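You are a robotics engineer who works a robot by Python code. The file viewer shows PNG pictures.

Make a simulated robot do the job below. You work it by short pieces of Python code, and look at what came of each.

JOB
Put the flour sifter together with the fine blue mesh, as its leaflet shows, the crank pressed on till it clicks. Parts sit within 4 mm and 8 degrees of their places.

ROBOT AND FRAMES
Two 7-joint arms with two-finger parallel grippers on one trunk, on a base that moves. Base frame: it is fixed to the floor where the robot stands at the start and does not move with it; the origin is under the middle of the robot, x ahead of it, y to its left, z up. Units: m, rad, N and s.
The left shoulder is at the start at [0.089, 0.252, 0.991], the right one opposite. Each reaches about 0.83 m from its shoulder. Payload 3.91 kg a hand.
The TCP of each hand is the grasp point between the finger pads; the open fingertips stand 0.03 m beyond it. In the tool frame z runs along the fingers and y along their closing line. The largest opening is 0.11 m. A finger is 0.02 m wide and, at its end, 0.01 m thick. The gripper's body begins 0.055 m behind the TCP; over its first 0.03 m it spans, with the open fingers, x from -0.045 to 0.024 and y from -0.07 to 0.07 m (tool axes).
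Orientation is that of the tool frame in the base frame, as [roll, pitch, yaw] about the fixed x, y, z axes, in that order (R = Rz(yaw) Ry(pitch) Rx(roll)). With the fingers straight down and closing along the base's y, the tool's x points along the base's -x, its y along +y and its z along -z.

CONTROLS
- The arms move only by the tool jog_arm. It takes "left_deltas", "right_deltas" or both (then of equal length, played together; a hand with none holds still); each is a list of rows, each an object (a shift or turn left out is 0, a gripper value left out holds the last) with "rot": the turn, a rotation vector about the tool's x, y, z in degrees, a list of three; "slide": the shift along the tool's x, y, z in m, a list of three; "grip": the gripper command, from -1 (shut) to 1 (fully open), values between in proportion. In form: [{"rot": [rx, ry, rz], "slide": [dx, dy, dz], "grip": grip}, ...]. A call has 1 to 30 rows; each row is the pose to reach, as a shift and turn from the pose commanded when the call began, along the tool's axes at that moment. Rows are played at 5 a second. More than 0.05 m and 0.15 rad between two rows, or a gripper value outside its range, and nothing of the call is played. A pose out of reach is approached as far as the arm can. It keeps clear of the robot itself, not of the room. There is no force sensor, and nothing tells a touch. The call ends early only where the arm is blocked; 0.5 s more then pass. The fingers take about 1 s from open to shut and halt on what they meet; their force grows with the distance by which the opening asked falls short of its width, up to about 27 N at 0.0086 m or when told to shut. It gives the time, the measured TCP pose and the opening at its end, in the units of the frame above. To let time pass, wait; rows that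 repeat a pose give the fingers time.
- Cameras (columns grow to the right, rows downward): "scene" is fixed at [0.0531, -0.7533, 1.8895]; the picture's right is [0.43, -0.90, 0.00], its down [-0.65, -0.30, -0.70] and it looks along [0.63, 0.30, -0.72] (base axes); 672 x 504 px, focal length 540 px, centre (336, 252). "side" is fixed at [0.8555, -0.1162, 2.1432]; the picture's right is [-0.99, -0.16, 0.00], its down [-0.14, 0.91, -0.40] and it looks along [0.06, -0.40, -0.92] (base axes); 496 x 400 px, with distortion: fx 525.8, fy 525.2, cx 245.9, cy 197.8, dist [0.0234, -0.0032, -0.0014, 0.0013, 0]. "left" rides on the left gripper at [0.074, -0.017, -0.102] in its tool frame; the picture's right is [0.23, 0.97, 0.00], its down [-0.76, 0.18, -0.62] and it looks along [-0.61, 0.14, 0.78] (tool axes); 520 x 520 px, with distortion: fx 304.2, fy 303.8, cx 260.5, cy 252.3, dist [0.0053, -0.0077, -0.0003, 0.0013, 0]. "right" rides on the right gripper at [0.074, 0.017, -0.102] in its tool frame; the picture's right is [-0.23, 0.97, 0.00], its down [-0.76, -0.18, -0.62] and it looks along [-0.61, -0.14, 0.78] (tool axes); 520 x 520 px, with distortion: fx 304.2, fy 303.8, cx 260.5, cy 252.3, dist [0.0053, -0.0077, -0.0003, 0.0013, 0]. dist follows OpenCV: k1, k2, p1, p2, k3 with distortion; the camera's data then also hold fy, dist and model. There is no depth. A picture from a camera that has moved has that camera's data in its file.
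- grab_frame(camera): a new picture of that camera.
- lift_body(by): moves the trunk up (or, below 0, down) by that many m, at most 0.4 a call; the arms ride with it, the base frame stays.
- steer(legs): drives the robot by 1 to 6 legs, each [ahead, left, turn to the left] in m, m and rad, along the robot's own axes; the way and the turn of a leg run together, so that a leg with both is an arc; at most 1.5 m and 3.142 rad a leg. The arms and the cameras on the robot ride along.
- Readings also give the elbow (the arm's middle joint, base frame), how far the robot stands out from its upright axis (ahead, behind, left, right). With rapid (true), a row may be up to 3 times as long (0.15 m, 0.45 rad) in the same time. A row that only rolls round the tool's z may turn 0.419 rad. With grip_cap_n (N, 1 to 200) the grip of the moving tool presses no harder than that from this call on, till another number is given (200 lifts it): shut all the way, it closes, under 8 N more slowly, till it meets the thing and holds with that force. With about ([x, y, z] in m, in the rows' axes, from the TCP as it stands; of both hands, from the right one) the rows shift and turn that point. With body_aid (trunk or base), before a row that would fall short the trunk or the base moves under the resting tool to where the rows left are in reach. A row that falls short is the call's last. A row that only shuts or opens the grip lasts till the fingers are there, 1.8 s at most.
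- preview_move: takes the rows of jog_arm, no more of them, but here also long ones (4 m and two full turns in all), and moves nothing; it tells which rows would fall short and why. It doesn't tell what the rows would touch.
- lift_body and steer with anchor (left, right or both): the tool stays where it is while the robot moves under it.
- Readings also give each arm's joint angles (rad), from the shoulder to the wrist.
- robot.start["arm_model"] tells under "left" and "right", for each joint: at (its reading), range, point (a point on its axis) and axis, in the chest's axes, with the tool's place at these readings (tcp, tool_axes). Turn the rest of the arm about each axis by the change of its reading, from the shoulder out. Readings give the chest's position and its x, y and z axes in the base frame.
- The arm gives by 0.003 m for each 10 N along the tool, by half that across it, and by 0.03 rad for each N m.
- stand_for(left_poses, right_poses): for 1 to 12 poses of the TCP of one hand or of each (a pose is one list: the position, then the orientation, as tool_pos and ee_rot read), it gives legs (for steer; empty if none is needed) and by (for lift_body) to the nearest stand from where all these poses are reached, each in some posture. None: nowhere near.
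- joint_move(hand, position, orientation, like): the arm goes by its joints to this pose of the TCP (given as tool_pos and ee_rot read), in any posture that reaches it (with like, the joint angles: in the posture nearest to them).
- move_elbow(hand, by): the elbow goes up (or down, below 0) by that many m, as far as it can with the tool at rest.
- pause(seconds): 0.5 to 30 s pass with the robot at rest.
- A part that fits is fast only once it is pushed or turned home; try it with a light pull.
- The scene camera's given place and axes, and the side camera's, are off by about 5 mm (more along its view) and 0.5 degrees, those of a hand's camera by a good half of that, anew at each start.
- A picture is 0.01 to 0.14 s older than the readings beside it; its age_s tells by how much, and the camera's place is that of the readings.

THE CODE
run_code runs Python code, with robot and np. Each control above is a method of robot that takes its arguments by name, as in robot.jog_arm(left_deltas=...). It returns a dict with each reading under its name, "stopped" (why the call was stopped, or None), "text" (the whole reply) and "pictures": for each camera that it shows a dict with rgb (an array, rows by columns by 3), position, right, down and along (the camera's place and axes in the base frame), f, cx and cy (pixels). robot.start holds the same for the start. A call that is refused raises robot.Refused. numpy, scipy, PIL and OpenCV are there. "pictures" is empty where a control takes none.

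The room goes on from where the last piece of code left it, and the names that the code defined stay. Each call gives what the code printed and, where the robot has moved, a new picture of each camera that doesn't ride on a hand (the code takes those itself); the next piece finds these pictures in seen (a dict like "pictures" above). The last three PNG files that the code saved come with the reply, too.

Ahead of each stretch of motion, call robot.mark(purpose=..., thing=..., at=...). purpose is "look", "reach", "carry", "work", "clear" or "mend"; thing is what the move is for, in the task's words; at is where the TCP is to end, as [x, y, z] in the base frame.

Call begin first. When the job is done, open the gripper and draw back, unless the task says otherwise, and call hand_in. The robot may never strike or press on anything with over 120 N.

Request:
begin()

```text
The code runs in /workdir/runs/start0.
time: 0.0
left_tool_pos: [0.4319, -0.0146, 1.1108]
left_ee_rot: [3.141, 0.002, -3.139]
left_gripper_width: 0.1102
left_joint angles: [2.693, 0.091, -1.222, 1.377, -1.121, 2.011, -1.663]
left_elbow: [0.3758, 0.2528, 1.1556]
right_tool_pos: [0.3052, -0.3568, 1.1316]
right_ee_rot: [-3.141, -0.001, -3.141]
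right_gripper_width: 0.1101
right_joint angles: [0.717, 2.093, 0.73, 1.955, -0.698, 1.99, -2.375]
right_elbow: [0.097, -0.5298, 1.1761]
trunk travel left (down, up): [-0.25, 0.264]
robot x, y, heading: [-0.0008, 0.0022, -0.001]
stands out: [0.482, 0.321, 0.326, 0.61]
chest position: [0.0733, -0.0003, 1.0023]
chest axes: [[0.8068, 0.0, -0.5908], [0.0, 1.0, 0.0], [0.5908, 0.0, 0.8068]]
at 0 s; pictures: scene, side
```

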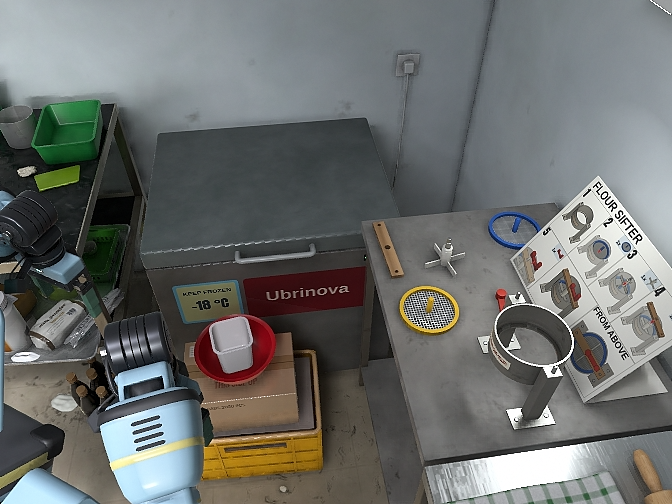

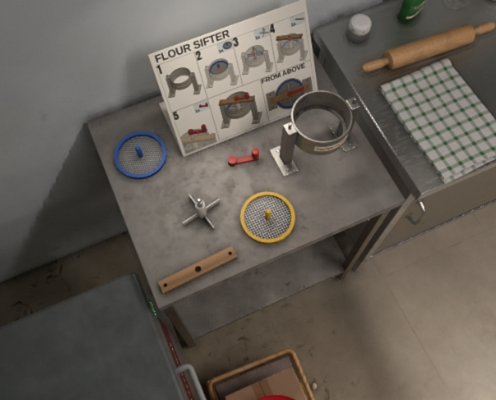

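```python
import numpy as np, cv2
from PIL import Image
S=robot.start
print(S.keys())
for k,v in S['pictures'].items():
    print(k,{a:b for a,b in v.items() if a!='rgb'})
print(S['arm_model'])
def crop(p,box,s,name):
    im=Image.fromarray(p['rgb']).crop(box)
    im=im.resize((int(im.width*s),int(im.height*s)),Image.LANCZOS); im.save(name)
crop(S['pictures']['scene'],(350,160,672,460),4,'a.png')
crop(S['pictures']['side'],(80,0,380,310),4,'b.png')
crop(S['pictures']['side'],(140,0,330,160),7,'c.png')
```

```text
dict_keys(['stopped', 'text', 'time', 'left_tool_pos', 'left_ee_rot', 'left_gripper_width', 'left_joint angles', 'left_elbow', 'right_tool_pos', 'right_ee_rot', 'right_gripper_width', 'right_joint angles', 'right_elbow', 'trunk travel left (down, up)', 'robot x, y, heading', 'stands out', 'chest position', 'chest axes', 'pictures', 'arm_model'])
scene {'position': array([ 0.0531, -0.7533,  1.8895]), 'right': array([ 0.4257, -0.9049,  0.    ]), 'down': array([-0.6472, -0.3044, -0.6989]), 'along': array([ 0.6324,  0.2975, -0.7152]), 'f': 540.4, 'cx': 336.0, 'cy': 252.0, 'age_s': 0.073}
right {'position': array([ 0.231 , -0.3399,  1.2343]), 'right': array([ 2.281e-01,  9.736e-01, -1.000e-04]), 'down': array([ 0.7611, -0.1782,  0.6237]), 'along': array([ 0.6071, -0.1424, -0.7817]), 'f': 304.2, 'cx': 260.5, 'cy': 252.3, 'fy': 303.8, 'dist': array([ 0.0053, -0.0077, -0.0003,  0.0013,  0.    ]), 'model': 'radial', 'age_s': 0.027}
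left {'position': array([ 0.3584, -0.0321,  1.212 ]), 'right': array([-2.287e-01,  9.735e-01,  7.000e-04]), 'down': array([0.7612, 0.1784, 0.6236]), 'along': array([ 0.6069,  0.143 , -0.7818]), 'f': 304.2, 'cx': 260.5, 'cy': 252.3, 'fy': 303.8, 'dist': array([ 0.0053, -0.0077, -0.0003,  0.0013,  0.    ]), 'model': 'radial', 'age_s': 0.047}
side {'position': array([ 0.8555, -0.1162,  2.1432]), 'right': array([-0.9878, -0.1555,  0.    ]), 'down': array([-0.1425,  0.9053, -0.4002]), 'along': array([ 0.0622, -0.3953, -0.9164]), 'f': 525.8, 'cx': 245.9, 'cy': 197.8, 'fy': 525.2, 'dist': array([ 0.0234, -0.0032, -0.0014,  0.0013,  0.    ]), 'model': 'radial', 'age_s': 0.08}
{'left': {'at': [2.69217, 0.09146, -1.22191, 1.37741, -1.12085, 2.00992, -1.664], 'range': [[-1.15192, 2.96706], [-0.40143, 2.56563], [-2.56563, 2.56563], [0.03491, 2.51327], [-2.86234, 2.86234], [-2.00713, 2.00713], [-3.00197, 3.00197]], 'point': [[0.02, 0.182, 0.0], [0.02, 0.252, 0.0], [0.0632, 0.2611, 0.0896], [0.1559, 0.2543, 0.3053], [0.1522, 0.1739, 0.3691], [0.1141, -0.0143, 0.4514], [0.1466, -0.0143, 0.407]], 'axis': [[0.0, -1.0, 0.0], [-0.9007, 0.0, 0.4344], [-0.4326, -0.0914, -0.8969], [0.86, -0.3404, -0.3801], [0.1824, 0.9008, -0.394], [0.8031, 0.0947, 0.5882], [-0.5909, 0.0005, 0.8067]], 'slides': [False, False, False, False, False, False, False], 'tcp': [0.2264, -0.0144, 0.2981], 'tool_axes': [[-0.8067, -0.0015, -0.5909], [-0.001, 1.0, -0.0013], [0.5909, -0.0005, -0.8067]]}, 'right': {'at': [0.71698, 2.093, 0.7299, 1.95459, -0.69796, 1.98933, -2.37609], 'range': [[-1.15192, 2.96706], [-0.40143, 2.56563], [-2.56563, 2.56563], [0.03491, 2.51327], [-2.86234, 2.86234], [-2.00713, 2.00713], [-3.00197, 3.00197]], 'point': [[0.02, -0.182, 0.0], [0.02, -0.252, 0.0], [-0.0127, -0.3385, 0.0375], [-0.0836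, -0.5305, 0.1529], [-0.062, -0.4886, 0.2442], [-0.0012, -0.3564, 0.3941], [0.0313, -0.3564, 0.3497]], 'axis': [[0.0, -1.0, 0.0], [-0.7538, 0.0, -0.6571], [-0.3277, -0.8667, 0.376], [-0.9271, 0.3717, 0.0487], [0.2914, 0.633, 0.7172], [-0.5588, 0.7212, -0.4094], [0.591, -0.0001, -0.8067]], 'slides': [False, False, False, False, False, False, False], 'tcp': [0.1111, -0.3564, 0.2408], 'tool_axes': [[-0.8067, 0.0002, -0.591], [0.0002, 1.0, 0.0001], [0.591, -0.0001, -0.8067]]}}
at 0 s; pictures: a.png, b.png, c.png
```

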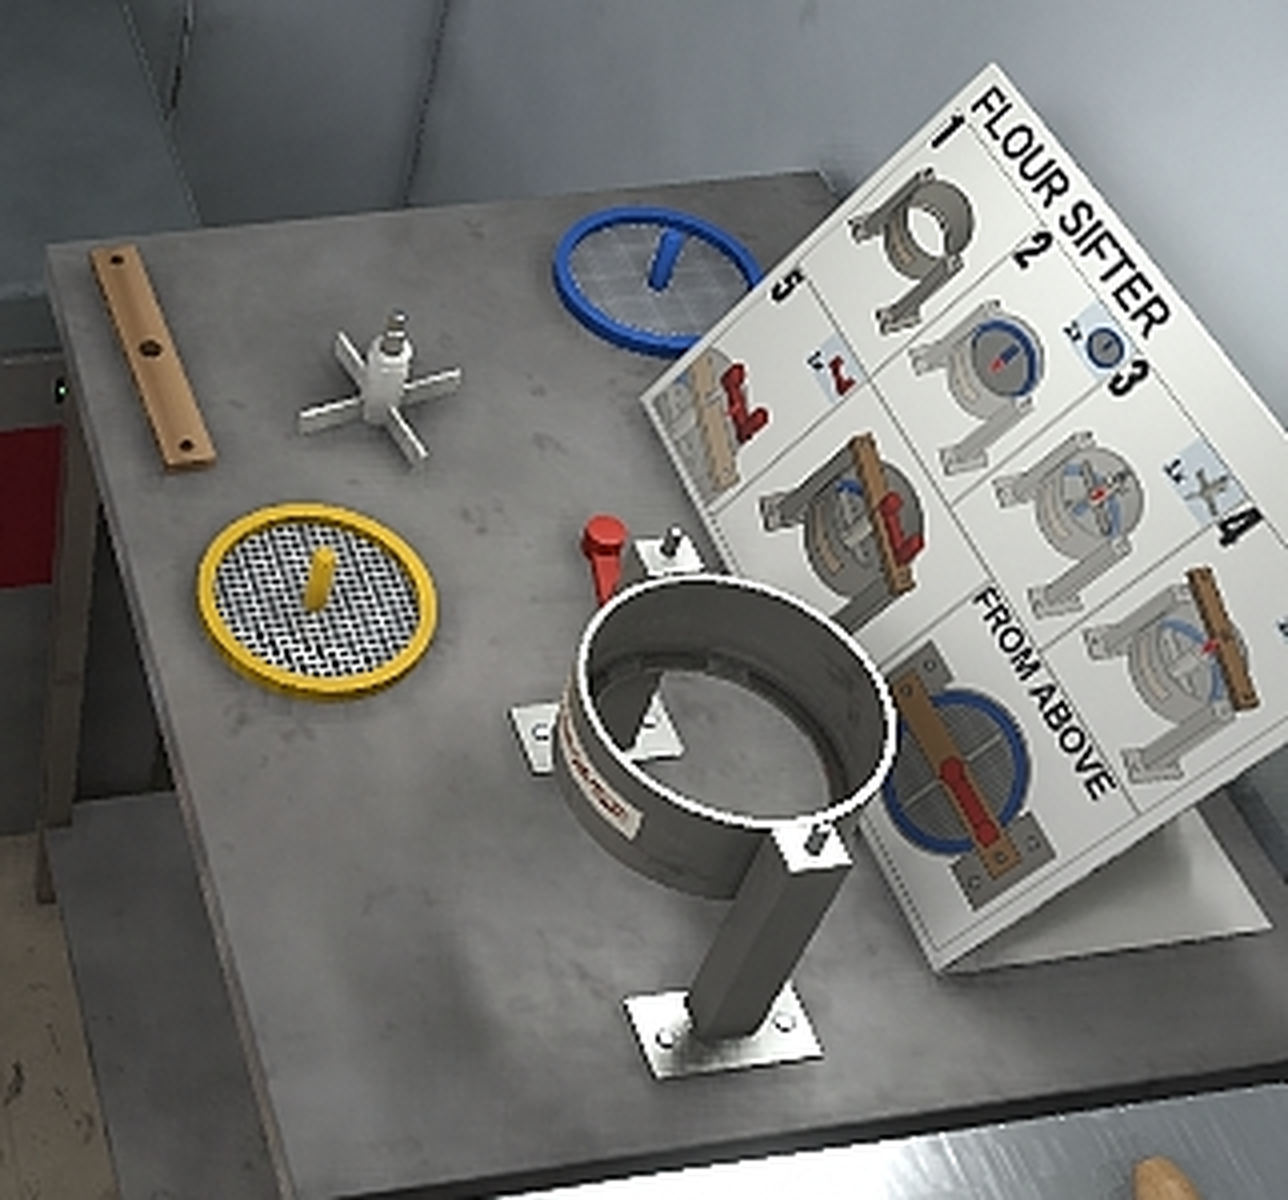

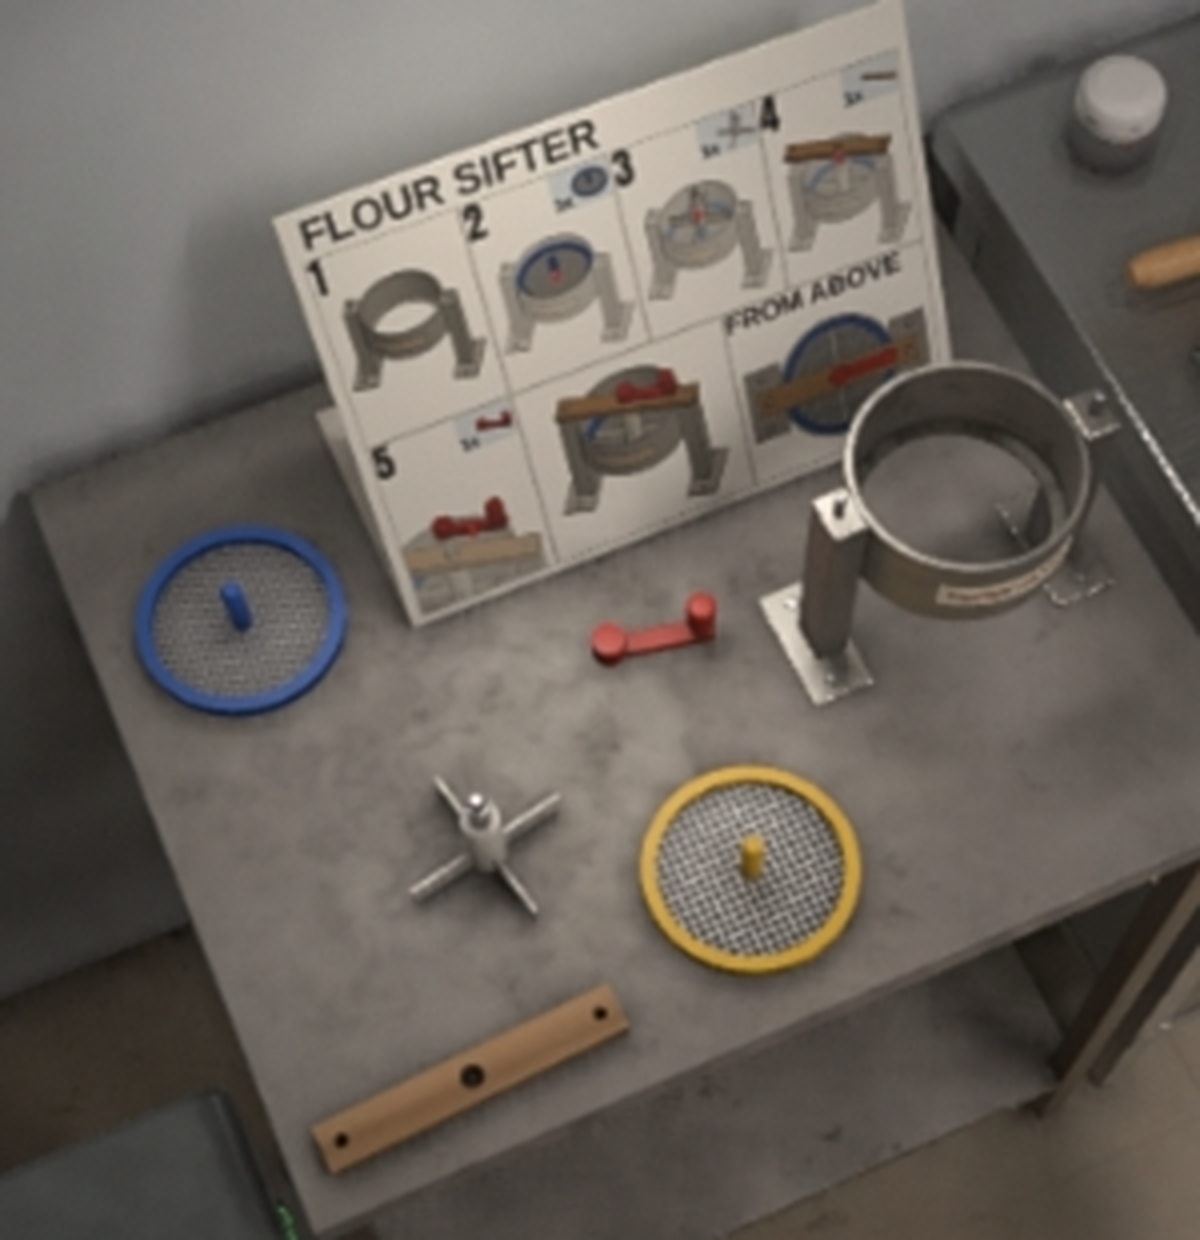

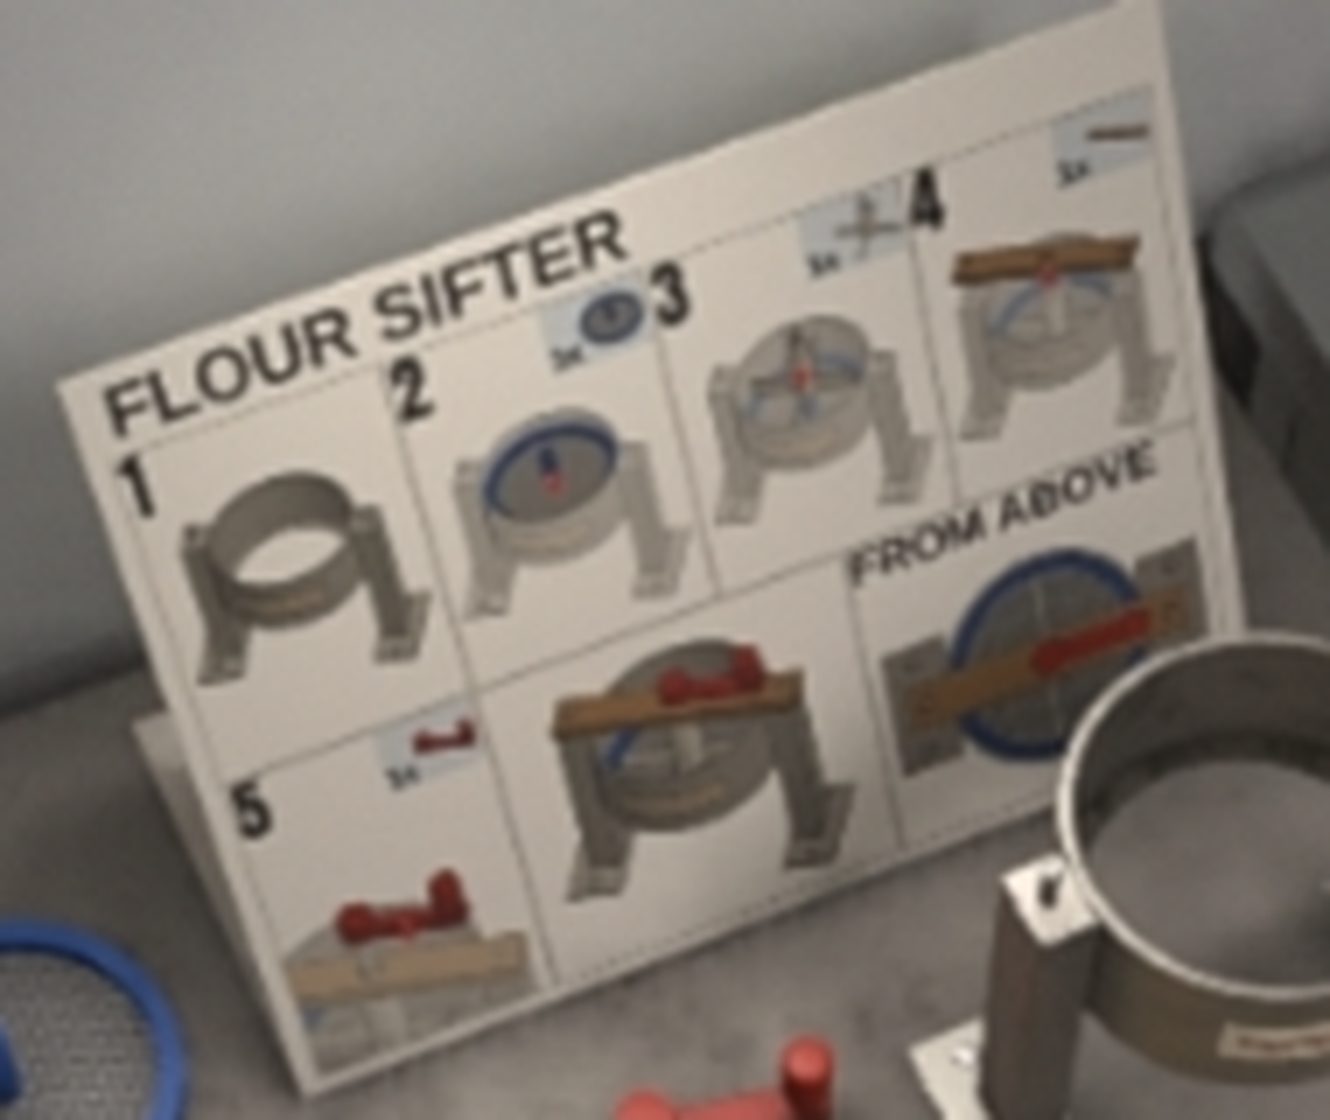

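```python
from scipy.spatial.transform import Rotation as Rot
def Kof(p): return np.array([[p['f'],0,p['cx']],[0,p.get('fy',p['f']),p['cy']],[0,0,1.]])
def Rc(p):
    M=np.array([p['right'],p['down'],p['along']]).T
    u,s,vt=np.linalg.svd(M); return u@vt
def ray(p,uv):
    d=np.array(p.get('dist',np.zeros(5)),float)
    n=cv2.undistortPoints(np.array([[uv]],float),Kof(p),d)[0,0]
    v=Rc(p)@np.array([n[0],n[1],1]); return np.array(p['position'],float),v/np.linalg.norm(v)
def proj(p,X):
    X=np.atleast_2d(np.array(X,float)); c=(X-p['position'])@Rc(p)
    uv,_=cv2.projectPoints(c,np.zeros(3),np.zeros(3),Kof(p),np.array(p.get('dist',np.zeros(5)),float))
    return uv[:,0]
def tri(*obs):
    A=np.zeros((3,3));b=np.zeros(3);rs=[]
    for p,uv in obs:
        o,v=ray(p,uv);M=np.eye(3)-np.outer(v,v);A+=M;b+=M@o;rs.append((o,M))
    X=np.linalg.solve(A,b); return X,[round(float(np.linalg.norm(M@(X-o))),4) for o,M in rs]
def onz(p,uv,z):
    o,v=ray(p,uv); return o+v*(z-o[2])/v[2]
sc=S['pictures']['scene'];sd=S['pictures']['side']
A=lambda x,y:(350+x/4-.5,160+y/4-.5)
B=lambda x,y:(80+x/4-.5,y/4-.5)
pts={'bar h1':(A(117,260),B(341,1140)),'bar c':(A(150,349),B(472,1076)),'bar h2':(A(186,445),B(600,1013)),
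'agit top':(A(398,319),B(477,801)),'blue top':(A(672,236),B(232,591)),'blue base':(A(658,283),B(241,624)),
'yel top':(A(324,553),B(752,843)),'yel base':(A(315,605),B(752,872)),'pin1':(A(676,532),B(840,503)),'pin2':(A(822,829),B(1100,399)),
'knob':(A(604,530),B(702,605)),'table c1':(A(48,244),B(318,1234)),'table c2':(A(820,172),B(25,492)),
'leaf tl':(A(993,63),B(273,218)),'leaf bl':(A(640,398),B(415,626)),'ring':(A(737,699),B(968,466)),
'ag1':(A(301,417),B(536,912)),'ag2':(A(459,373),B(437,778)),'ag3':(A(339,335),B(413,893)),'ag4':(A(423,457),B(558,796))}
for k,(a,b) in pts.items():
    X,r=tri((sc,a),(sd,b)); print(k,X.round(4),r)
Image.fromarray(S['pictures']['right']['rgb']).save('a.png')
Image.fromarray(S['pictures']['left']['rgb']).save('b.png')
```

```text
bar h1 [ 1.0986 -0.3975  0.8774] [0.0054, 0.0054]
bar c [ 1.0272 -0.4497  0.8774] [0.0052, 0.0052]
bar h2 [ 0.9557 -0.502   0.8785] [0.0051, 0.0051]
agit top [ 1.0476 -0.602   0.951 ] [0.0055, 0.0055]
blue top [ 1.2426 -0.7398  0.915 ] [0.0063, 0.0063]
blue base [ 1.2456 -0.7401  0.8686] [0.0057, 0.0057]
yel top [ 0.8767 -0.6148  0.9167] [0.0056, 0.0056]
yel base [ 0.8753 -0.615   0.8692] [0.0047, 0.0047]
pin1 [ 0.8539 -0.79    1.0483] [0.0037, 0.0037]
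pin2 [ 0.7052 -0.8867  1.0501] [0.004, 0.004]
knob [ 0.9309 -0.7583  0.9523] [0.0058, 0.0058]
table c1 [ 1.1029 -0.3425  0.8666] [0.0036, 0.0036]
table c2 [ 1.4224 -0.8216  0.8625] [0.006, 0.006]
leaf tl [ 1.2097 -0.8788  1.1296] [0.0065, 0.0065]
leaf bl [ 1.1263 -0.7539  0.8736] [0.0065, 0.0065]
ring [ 0.779  -0.8403  1.0289] [0.004, 0.004]
ag1 [ 1.007  -0.5608  0.8819] [0.0053, 0.0053]
ag2 [ 1.0876 -0.6417  0.8832] [0.0057, 0.0057]
ag3 [ 1.0866 -0.5602  0.8843] [0.0055, 0.0055]
ag4 [ 1.007  -0.6416  0.8824] [0.0059, 0.0059]
at 0 s; pictures: a.png, b.png
```

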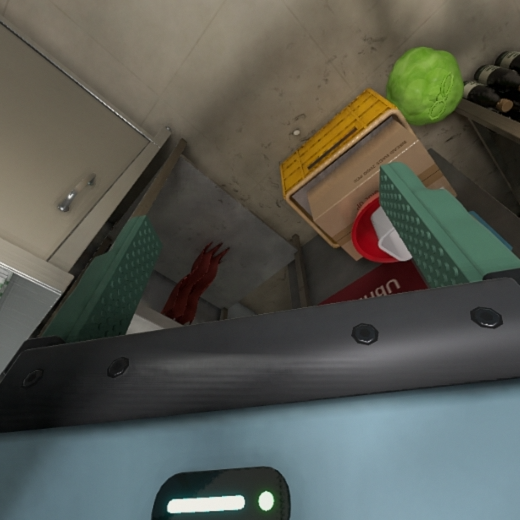

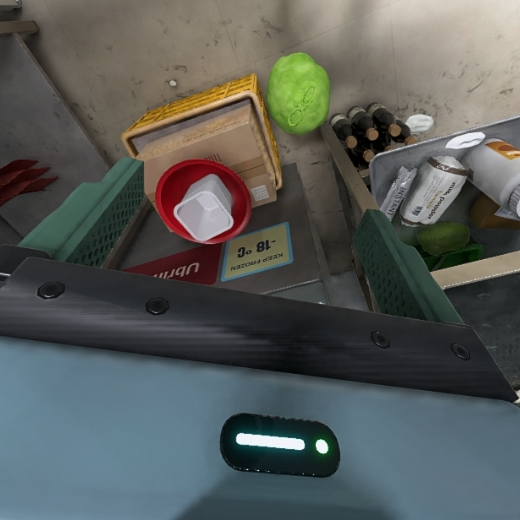

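```python
def topview(p,z,xr,yr,res,name=None,grid=0.1):
    xs=np.arange(xr[1],xr[0],-res);ys=np.arange(yr[1],yr[0],-res)
    X,Y=np.meshgrid(xs,ys,indexing='ij')
    P=np.stack([X.ravel(),Y.ravel(),np.full(X.size,z)],1)
    c=(P-p['position'])@Rc(p)
    x=c[:,0]/c[:,2];y=c[:,1]/c[:,2];d=p.get('dist',np.zeros(5));r2=x*x+y*y
    k=1+d[0]*r2+d[1]*r2*r2
    xd=x*k+2*d[2]*x*y+d[3]*(r2+2*x*x);yd=y*k+d[2]*(r2+2*y*y)+2*d[3]*x*y
    u=p['f']*xd+p['cx'];v=p.get('fy',p['f'])*yd+p['cy']
    u[(c[:,2]<0)|(r2>3)]=-10
    im=cv2.remap(p['rgb'],u.reshape(X.shape).astype('f'),v.reshape(X.shape).astype('f'),cv2.INTER_CUBIC)
    if grid:
        for g in np.arange(np.ceil(xr[0]/grid)*grid,xr[1],grid):
            i=int(round((xr[1]-g)/res));cv2.line(im,(0,i),(12,i),(255,255,0),1);cv2.putText(im,'%.2f'%g,(14,i+4),0,0.4,(255,255,0),1)
        for g in np.arange(np.ceil(yr[0]/grid)*grid,yr[1],grid):
            j=int(round((yr[1]-g)/res));cv2.line(im,(j,0),(j,12),(255,255,0),1);cv2.putText(im,'%.2f'%g,(j-15,24),0,0.4,(255,255,0),1)
    if name: Image.fromarray(im).save(name)
    return im
topview(sc,0,(-0.3,1.7),(-1.4,0.8),0.002,'a.png',0.2)
topview(sd,0,(-0.3,1.7),(-1.4,0.8),0.002,'b.png',0.2)
topview(sd,0.865,(0.2,1.6),(-1.3,-0.1),0.0013,'c.png',0.1)
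th=np.radians(-56.3)
def down(yaw): return [np.pi,0,yaw+np.pi]
for hand in ('left_poses','right_poses'):
    P=[[1.244,-0.74,0.92]+down(th),[1.244,-0.74,1.1]+down(th),[0.78,-0.838,1.02]+down(th),[0.78,-0.838,1.15]+down(th),[1.027,-0.45,0.9]+down(th),[1.047,-0.6,0.93]+down(th)]
    try: print(hand,robot.stand_for(**{hand:P}))
    except Exception as e: print(e)
```

```text
left_poses {'stopped': None, 'text': 'legs: None\nby: None', 'legs': None, 'by': None, 'pictures': {}}
right_poses {'stopped': None, 'text': 'legs: None\nby: None', 'legs': None, 'by': None, 'pictures': {}}
at 0 s; pictures: scene, side, a.png, b.png, c.png
```

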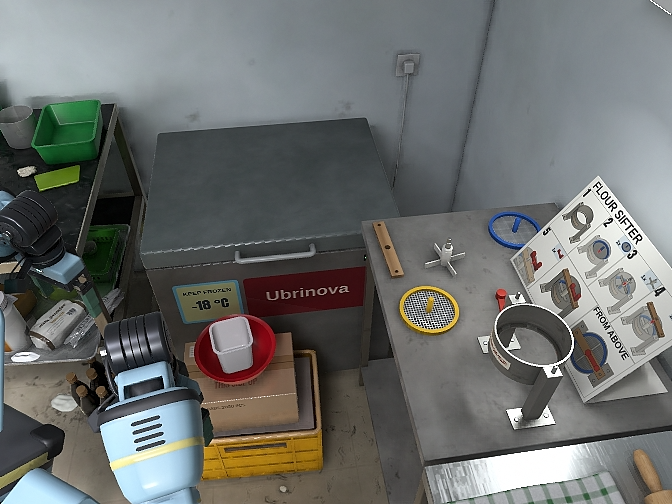

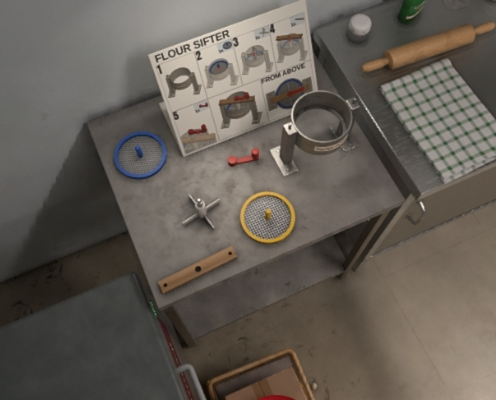

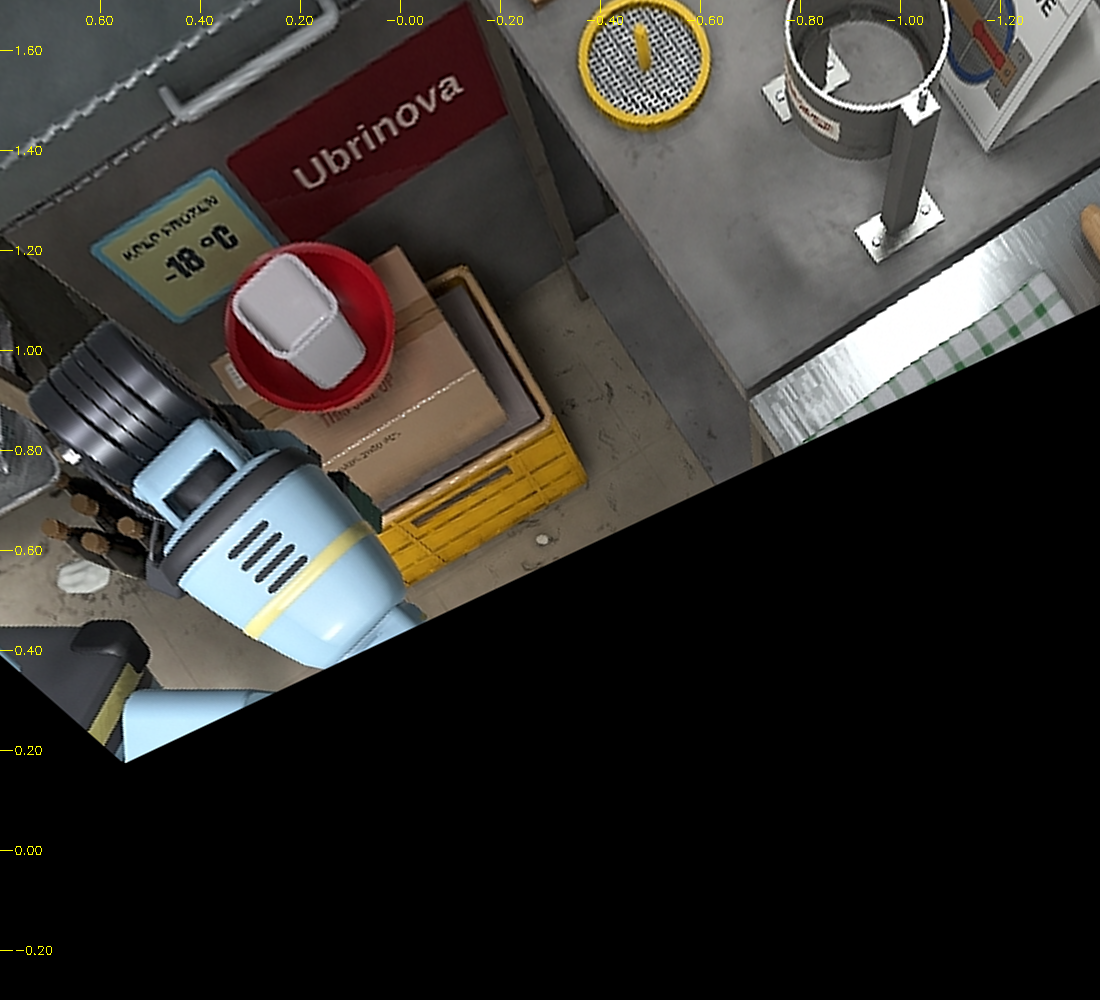

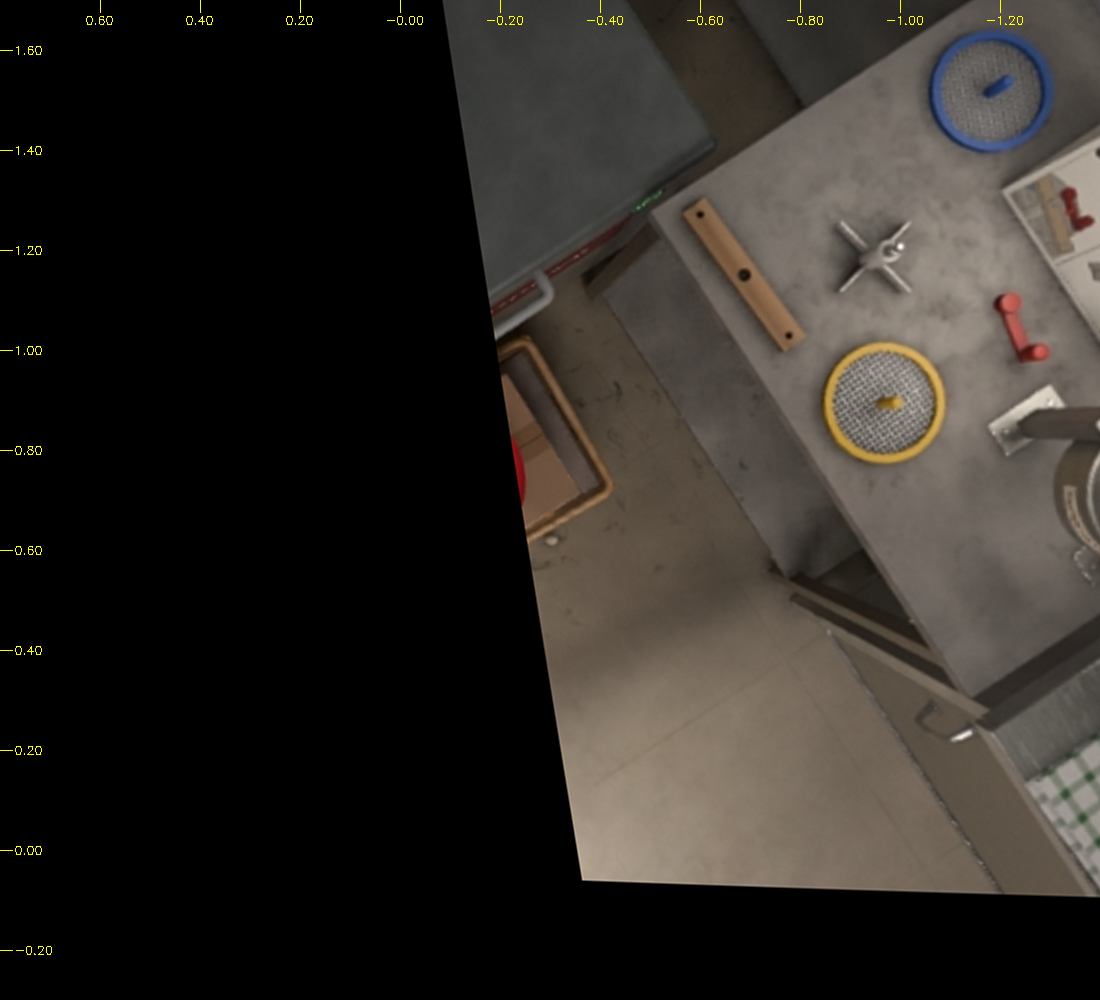

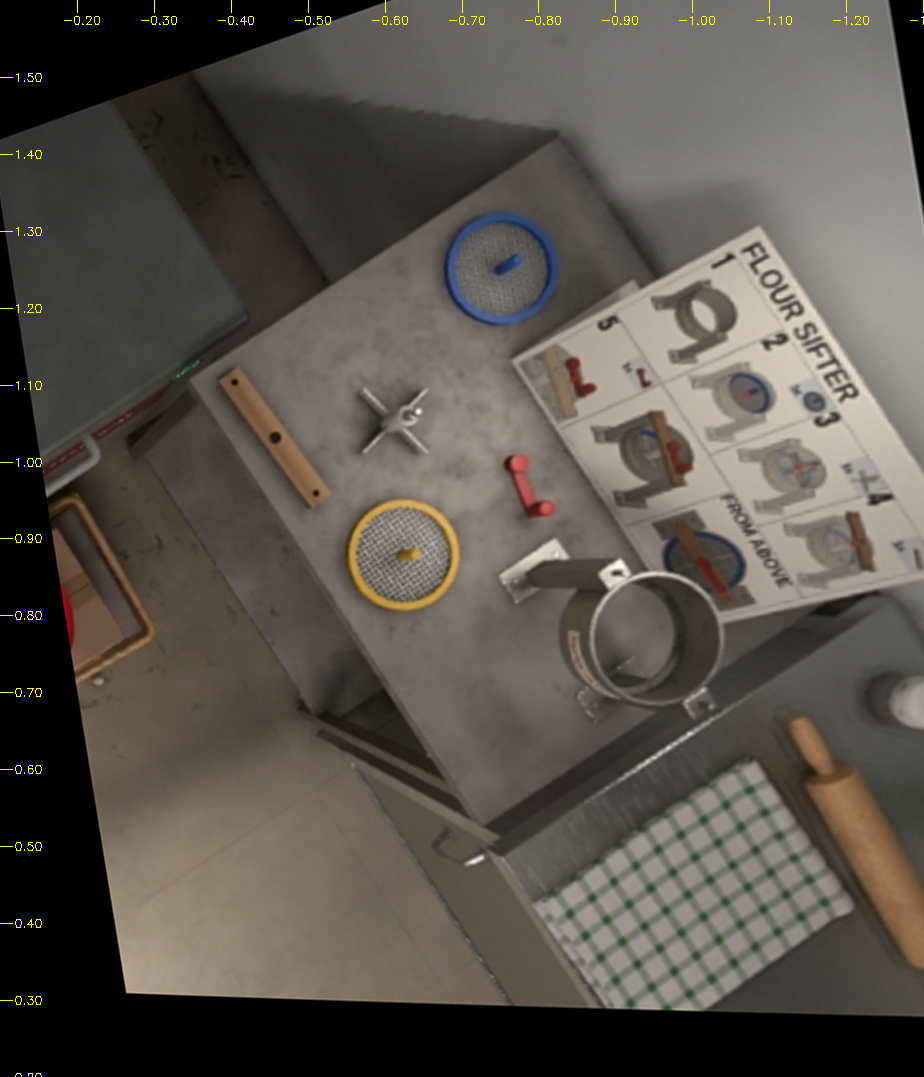

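```python
def Rtool(az,tilt,roll=0):
    # fingers pointing down, leaned by tilt toward azimuth az ; camera on the near side ; roll about tool z
    R0=Rot.from_euler('xyz',[np.pi,0,np.pi]).as_matrix()
    return Rot.from_euler('z',az,degrees=True).as_matrix()@Rot.from_euler('y',-tilt,degrees=True).as_matrix()@R0@Rot.from_euler('z',roll,degrees=True).as_matrix()
def pose(p,R): return [float(x) for x in p]+[float(x) for x in Rot.from_matrix(R).as_euler('xyz')]
print(Rtool(0,30).round(2))
U=np.array([np.cos(th),np.sin(th)]);V=np.array([-np.sin(th),np.cos(th)])
def legs2pose(legs,x=0,y=0,h=0):
    for a,l,t in legs:
        if abs(t)<1e-6: dx,dy=a,l
        else:
            dx=(a*np.sin(t)-l*(1-np.cos(t)))/t; dy=(a*(1-np.cos(t))+l*np.sin(t))/t
        x+=dx*np.cos(h)-dy*np.sin(h); y+=dx*np.sin(h)+dy*np.cos(h); h+=t
    return x,y,h
def sf(name,**k):
    r=robot.stand_for(**k)
    if r['legs'] is None: print(name,None);return
    x,y,h=legs2pose(r['legs'])
    print(name,r['legs'],r['by'],'-> xy',round(x,3),round(y,3),'h',round(np.degrees(h),1),'uv',(np.array([x,y])@U).round(3),(np.array([x,y])@V).round(3))
for tilt in (0,15,30,45):
    sf('mesh L %d'%tilt,left_poses=[pose([1.244,-0.74,0.92],Rtool(-35,tilt))])
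    sf('mesh R %d'%tilt,right_poses=[pose([1.244,-0.74,0.92],Rtool(-35,tilt))])
    sf('ring L %d'%tilt,left_poses=[pose([0.78,-0.838,1.02],Rtool(-56,tilt))])
    sf('ring R %d'%tilt,right_poses=[pose([0.78,-0.838,1.02],Rtool(-56,tilt))])
```

```text
[[-0.87  0.    0.5 ]
 [ 0.    1.    0.  ]
 [-0.5   0.   -0.87]]
mesh L 0 None
mesh R 0 None
ring L 0 [[0.225, -0.525, 0.0], [0.0, 0.0, -1.047]] 0.0 -> xy 0.225 -0.525 h -60.0 uv 0.562 -0.104
ring R 0 [[0.3, -0.3, 0.0]] 0.1 -> xy 0.3 -0.3 h 0.0 uv 0.416 0.083
mesh L 15 [[0.375, -0.45, 0.0], [0.0, 0.0, -1.571]] 0.1 -> xy 0.375 -0.45 h -90.0 uv 0.582 0.062
mesh R 15 [[0.375, -0.45, 0.0], [0.0, 0.0, 1.047]] 0.1 -> xy 0.375 -0.45 h 60.0 uv 0.582 0.062
ring L 15 [[0.3, -0.45, 0.0], [0.0, 0.0, -1.047]] 0.0 -> xy 0.3 -0.45 h -60.0 uv 0.541 -0.0
ring R 15 [[0.3, -0.3, 0.0]] 0.0 -> xy 0.3 -0.3 h 0.0 uv 0.416 0.083
mesh L 30 [[0.375, -0.45, 0.0], [0.0, 0.0, -1.571]] 0.0 -> xy 0.375 -0.45 h -90.0 uv 0.582 0.062
mesh R 30 [[0.375, -0.45, 0.0], [0.0, 0.0, 1.047]] 0.0 -> xy 0.375 -0.45 h 60.0 uv 0.582 0.062
ring L 30 [[0.3, -0.525, 0.0], [0.0, 0.0, -0.524]] 0.0 -> xy 0.3 -0.525 h -30.0 uv 0.603 -0.042
ring R 30 [[0.225, -0.3, 0.0]] 0.0 -> xy 0.225 -0.3 h 0.0 uv 0.374 0.021
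mesh L 45 [[0.375, -0.45, 0.0], [0.0, 0.0, -1.571]] 0.0 -> xy 0.375 -0.45 h -90.0 uv 0.582 0.062
mesh R 45 [[0.375, -0.45, 0.0], [0.0, 0.0, 1.047]] 0.0 -> xy 0.375 -0.45 h 60.0 uv 0.582 0.062
ring L 45 [[0.225, -0.6, 0.0], [0.0, 0.0, -0.262]] 0.0 -> xy 0.225 -0.6 h -15.0 uv 0.624 -0.146
ring R 45 [[0.225, -0.225, 0.0]] 0.0 -> xy 0.225 -0.225 h 0.0 uv 0.312 0.062
at 0 s; pictures: scene, side
```

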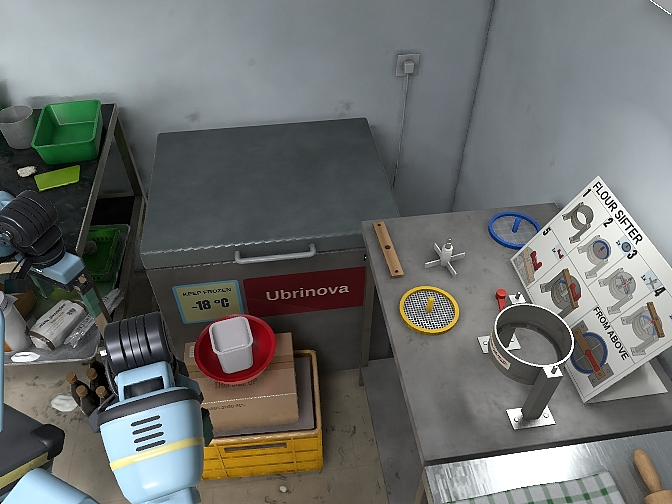

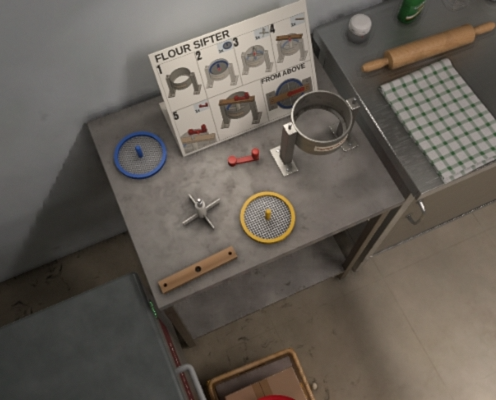

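```python
for tilt in (8,12,15,20,25):
  for az in (-25,-45):
    P=[pose([1.244,-0.74,0.915],Rtool(az,tilt)),pose([1.244,-0.74,1.0],Rtool(az,tilt)),pose([0.78,-0.838,1.02],Rtool(-70,tilt)),pose([0.78,-0.838,1.14],Rtool(-70,tilt)),
       pose([1.027,-0.45,0.9],Rtool(-54,0)),pose([1.047,-0.6,0.93],Rtool(-45,0)),pose([0.78,-0.838,1.08],Rtool(-57,0))]
    sf('all %d %d'%(tilt,az),left_poses=P)
AM=S['arm_model']
def fk_chest(hand,q):
    m=AM[hand];T=np.eye(4);pts=[]
    for i in range(7):
        ax=np.array(m['axis'][i]);ax=ax/np.linalg.norm(ax);p=np.array(m['point'][i])
        pts.append(T[:3,:3]@p+T[:3,3])
        R=Rot.from_rotvec(ax*(q[i]-m['at'][i])).as_matrix();Ti=np.eye(4);Ti[:3,:3]=R;Ti[:3,3]=p-R@p;T=T@Ti
    return T[:3,:3]@np.array(m['tcp'])+T[:3,3],T[:3,:3]@np.array(m['tool_axes']).T,np.array(pts)
def fk(hand,q,cp,cR):
    p,R,pts=fk_chest(hand,q);return cp+cR@p,cR@R,cp+pts@cR.T
cp=np.array(S['chest position']);cR=np.array(S['chest axes']).T
p,R,pts=fk('left',S['left_joint angles'],cp,cR);print(p,R.round(2),pts.round(3))
print(np.linalg.norm(np.diff(pts,axis=0),axis=1))
```

```text
all 8 -25 None
all 8 -45 None
all 12 -25 None
all 12 -45 None
all 15 -25 None
all 15 -45 None
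all 20 -25 [[0.375, -0.45, 0.0], [0.0, 0.0, -1.571]] 0.1 -> xy 0.375 -0.45 h -90.0 uv 0.582 0.062
all 20 -45 [[0.375, -0.45, 0.0], [0.0, 0.0, -1.571]] 0.1 -> xy 0.375 -0.45 h -90.0 uv 0.582 0.062
all 25 -25 [[0.375, -0.45, 0.0], [0.0, 0.0, -1.571]] 0.1 -> xy 0.375 -0.45 h -90.0 uv 0.582 0.062
all 25 -45 [[0.375, -0.45, 0.0], [0.0, 0.0, -1.571]] 0.1 -> xy 0.375 -0.45 h -90.0 uv 0.582 0.062
[ 0.43197193 -0.01464447  1.10929717] [[-1. -0.  0.]
 [-0.  1.  0.]
 [-0.  0. -1.]] [[ 0.089  0.182  0.99 ]
 [ 0.089  0.252  0.99 ]
 [ 0.177  0.261  1.037]
 [ 0.379  0.254  1.157]
 [ 0.414  0.173  1.21 ]
 [ 0.432 -0.015  1.299]
 [ 0.432 -0.015  1.244]]
[0.07       0.09988454 0.23487106 0.10270429 0.20891123 0.05502292]
at 0 s; pictures: scene, side
```

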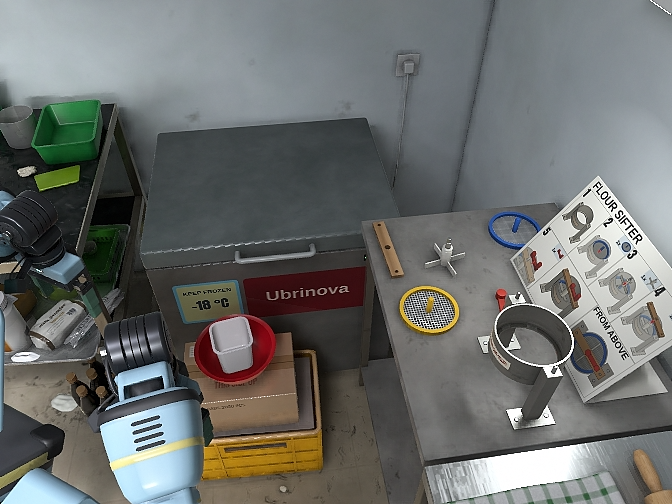

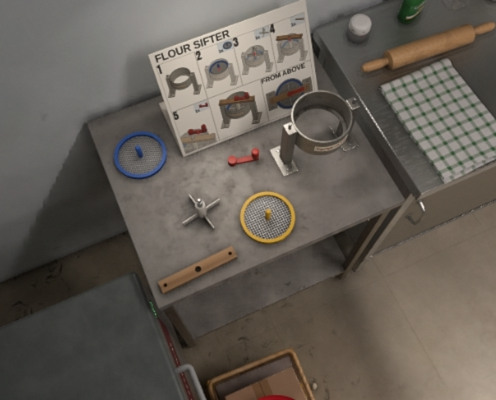

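```python
crop(sc,(0,330,200,504),5,'a.png')
crop(sc,(170,290,450,504),4,'b.png')
crop(sd,(170,190,420,400),4,'c.png')
for z in (0.1,0.2,0.3,0.4): print(z,onz(sc,(60,432),z).round(3),onz(sc,(0,410),z).round(3),onz(sc,(28,470),z).round(3))
```

```text
0.1 [0.43  0.489 0.1  ] [0.401 0.747 0.1  ] [0.284 0.486 0.1  ]
0.2 [0.409 0.42  0.2  ] [0.381 0.663 0.2  ] [0.271 0.417 0.2  ]
0.3 [0.388 0.35  0.3  ] [0.362 0.58  0.3  ] [0.258 0.347 0.3  ]
0.4 [0.366 0.281 0.4  ] [0.342 0.496 0.4  ] [0.245 0.278 0.4  ]
at 0 s; pictures: a.png, b.png, c.png
```

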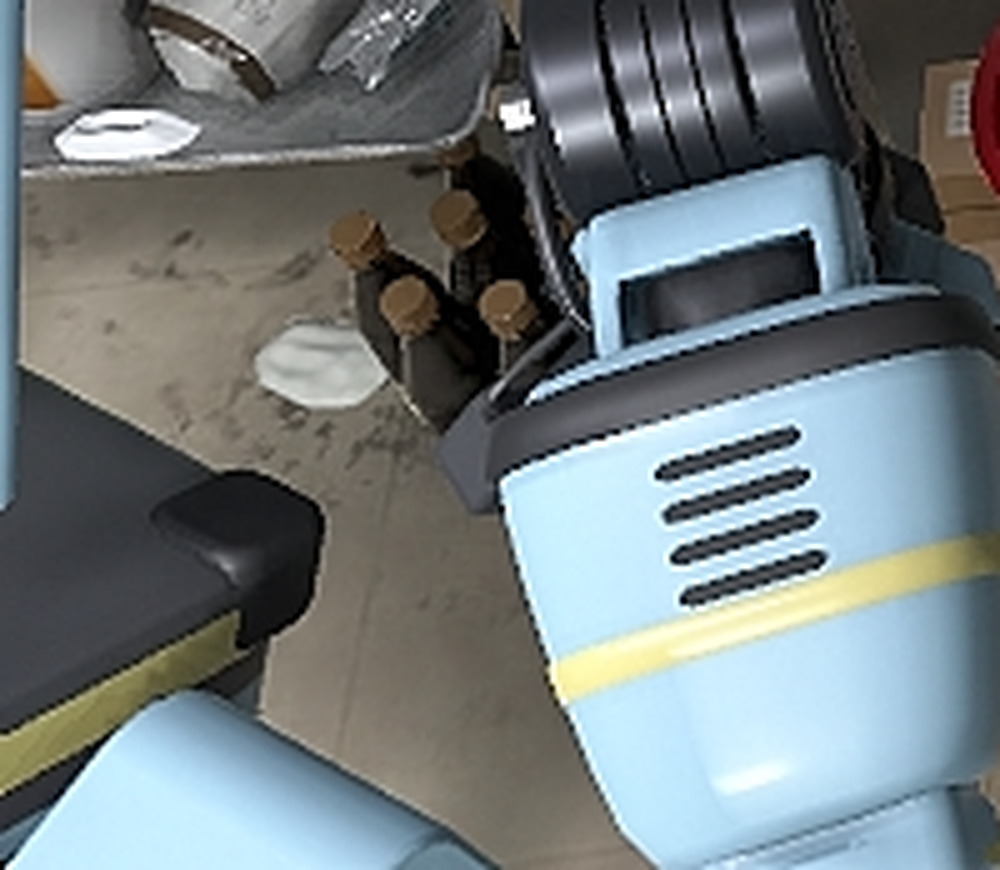

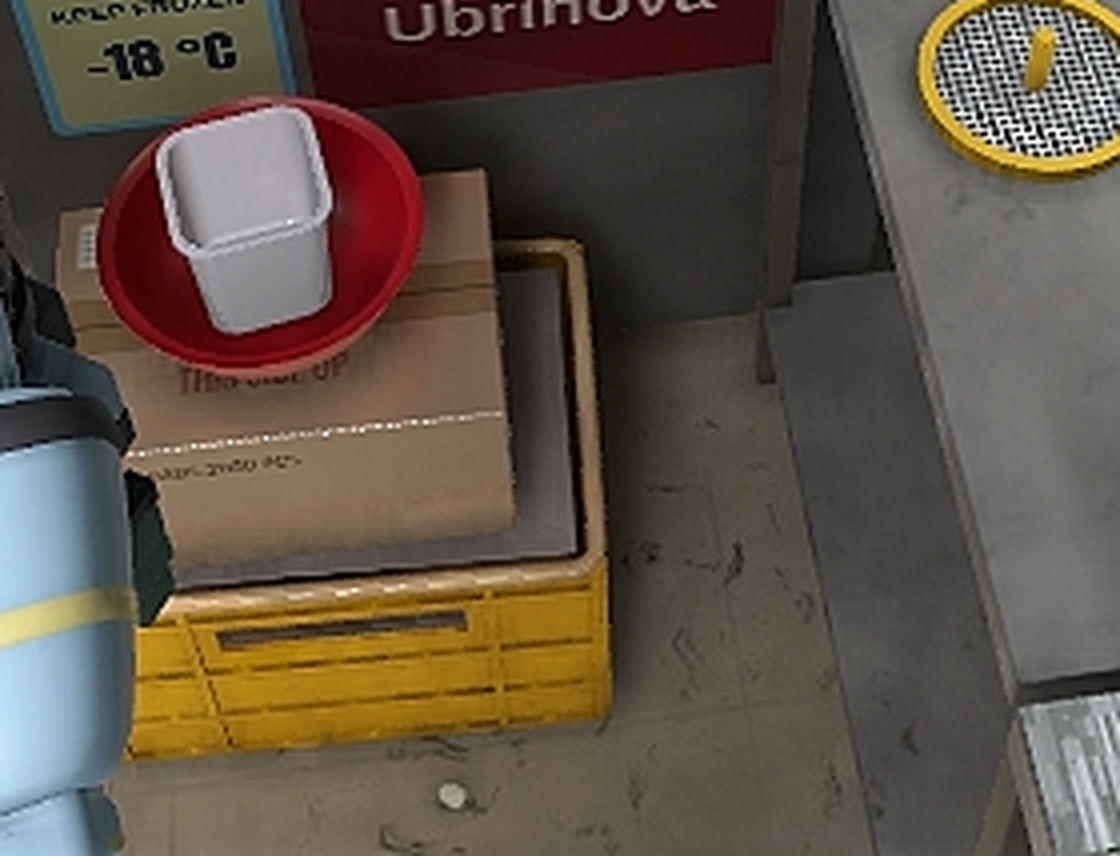

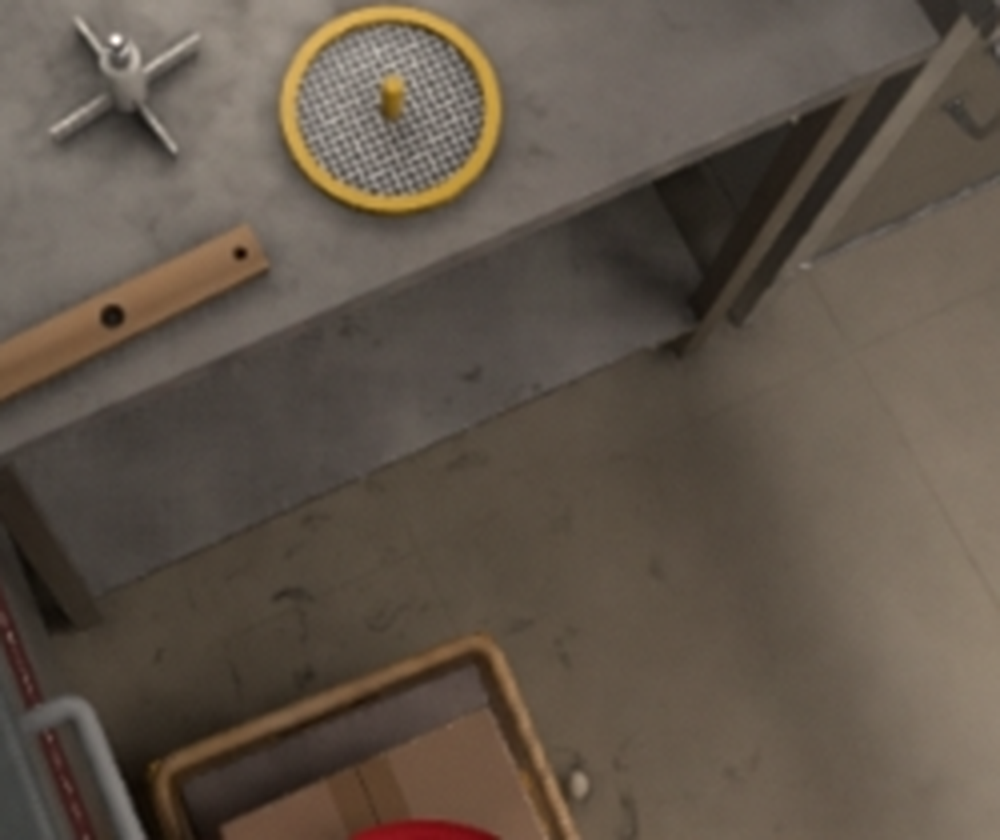

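```python
def show(r,h='left'):
    print('t',r['time'],'stopped',r['stopped']);
    for k in (h+'_tool_pos',h+'_ee_rot',h+'_gripper_width',h+'_joint angles',h+'_elbow','robot x, y, heading','chest position','chest axes','stands out','trunk travel left (down, up)'):
        print(' ',k,r.get(k))
def leg_to(p0,p1):
    x0,y0,h0=p0;x1,y1,h1=p1;t=h1-h0
    d=np.array([[np.cos(h0),np.sin(h0)],[-np.sin(h0),np.cos(h0)]])@np.array([x1-x0,y1-y0])
    if abs(t)<1e-6: return [float(d[0]),float(d[1]),0.]
    M=np.array([[np.sin(t),-(1-np.cos(t))],[1-np.cos(t),np.sin(t)]])/t
    a=np.linalg.solve(M,d);return [float(a[0]),float(a[1]),float(t)]
robot.mark(purpose='reach',thing='blue mesh',at=[1.244,-0.74,0.92])
r=robot.lift_body(by=0.1);show(r)
p0=tuple(r['robot x, y, heading']);p1=(0.16,-0.27,np.radians(-55));p2=(0.372,-0.447,np.radians(-90))
legs=[leg_to(p0,p1),leg_to(p1,p2)];print(legs,legs2pose(legs))
r=robot.steer(legs=legs);show(r);print(r['text'])
```

```text
t 1.8 stopped None
  left_tool_pos [0.4334, -0.0146, 1.2103]
  left_ee_rot [-3.141, 0.002, -3.139]
  left_gripper_width 0.1102
  left_joint angles [2.618, 0.077, -1.255, 1.297, -1.131, 2.011, -1.737]
  left_elbow [0.3603, 0.2493, 1.2555]
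  robot x, y, heading [-0.0008, 0.0022, -0.001]
  chest position [0.056, -0.0014, 1.0961]
  chest axes [[0.8591, 0.0001, -0.5118], [0.0, 1.0, 0.0002], [0.5118, -0.0002, 0.8591]]
  stands out [0.479, 0.306, 0.322, 0.607]
  trunk travel left (down, up) [-0.35, 0.164]
[[0.2789692682044029, -0.17363778929251408, -0.9589310885968813], [0.23621312102455708, 0.15130462994727387, -0.6108652381980153]] (np.float64(0.37324901352514883), np.float64(-0.44882697546215206), -1.5697963267948967)
t 6.6 stopped None
  left_tool_pos [0.3664, -0.8842, 1.2082]
  left_ee_rot [-3.141, 0.003, 1.572]
  left_gripper_width 0.1102
  left_joint angles [2.618, 0.08, -1.253, 1.3, -1.131, 2.011, -1.737]
  left_elbow [0.6268, -0.8128, 1.2579]
  robot x, y, heading [0.3817, -0.4524, -1.568]
  chest position [0.3779, -0.5084, 1.0945]
  chest axes [[0.0005, -0.8589, -0.5121], [1.0, 0.0008, -0.0004], [0.0007, -0.5121, 0.8589]]
  stands out [0.479, 0.306, 0.323, 0.606]
  trunk travel left (down, up) [-0.349, 0.165]
time: 6.6
left_tool_pos: [0.3664, -0.8842, 1.2082]
left_ee_rot: [-3.141, 0.003, 1.572]
left_gripper_width: 0.1102
left_joint angles: [2.618, 0.08, -1.253, 1.3, -1.131, 2.011, -1.737]
left_elbow: [0.6268, -0.8128, 1.2579]
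right_tool_pos: [0.0237, -0.7565, 1.2319]
right_ee_rot: [-3.141, 0.0, 1.571]
right_gripper_width: 0.1101
right_joint angles: [0.532, 2.105, 0.799, 1.901, -0.724, 1.998, -2.384]
right_elbow: [-0.1483, -0.5477, 1.2742]
trunk travel left (down, up): [-0.349, 0.165]
robot x, y, heading: [0.3817, -0.4524, -1.568]
stands out: [0.479, 0.306, 0.323, 0.606]
chest position: [0.3779, -0.5084, 1.0945]
chest axes: [[0.0005, -0.8589, -0.5121], [1.0, 0.0008, -0.0004], [0.0007, -0.5121, 0.8589]]
at 7 s; pictures: scene, side
```

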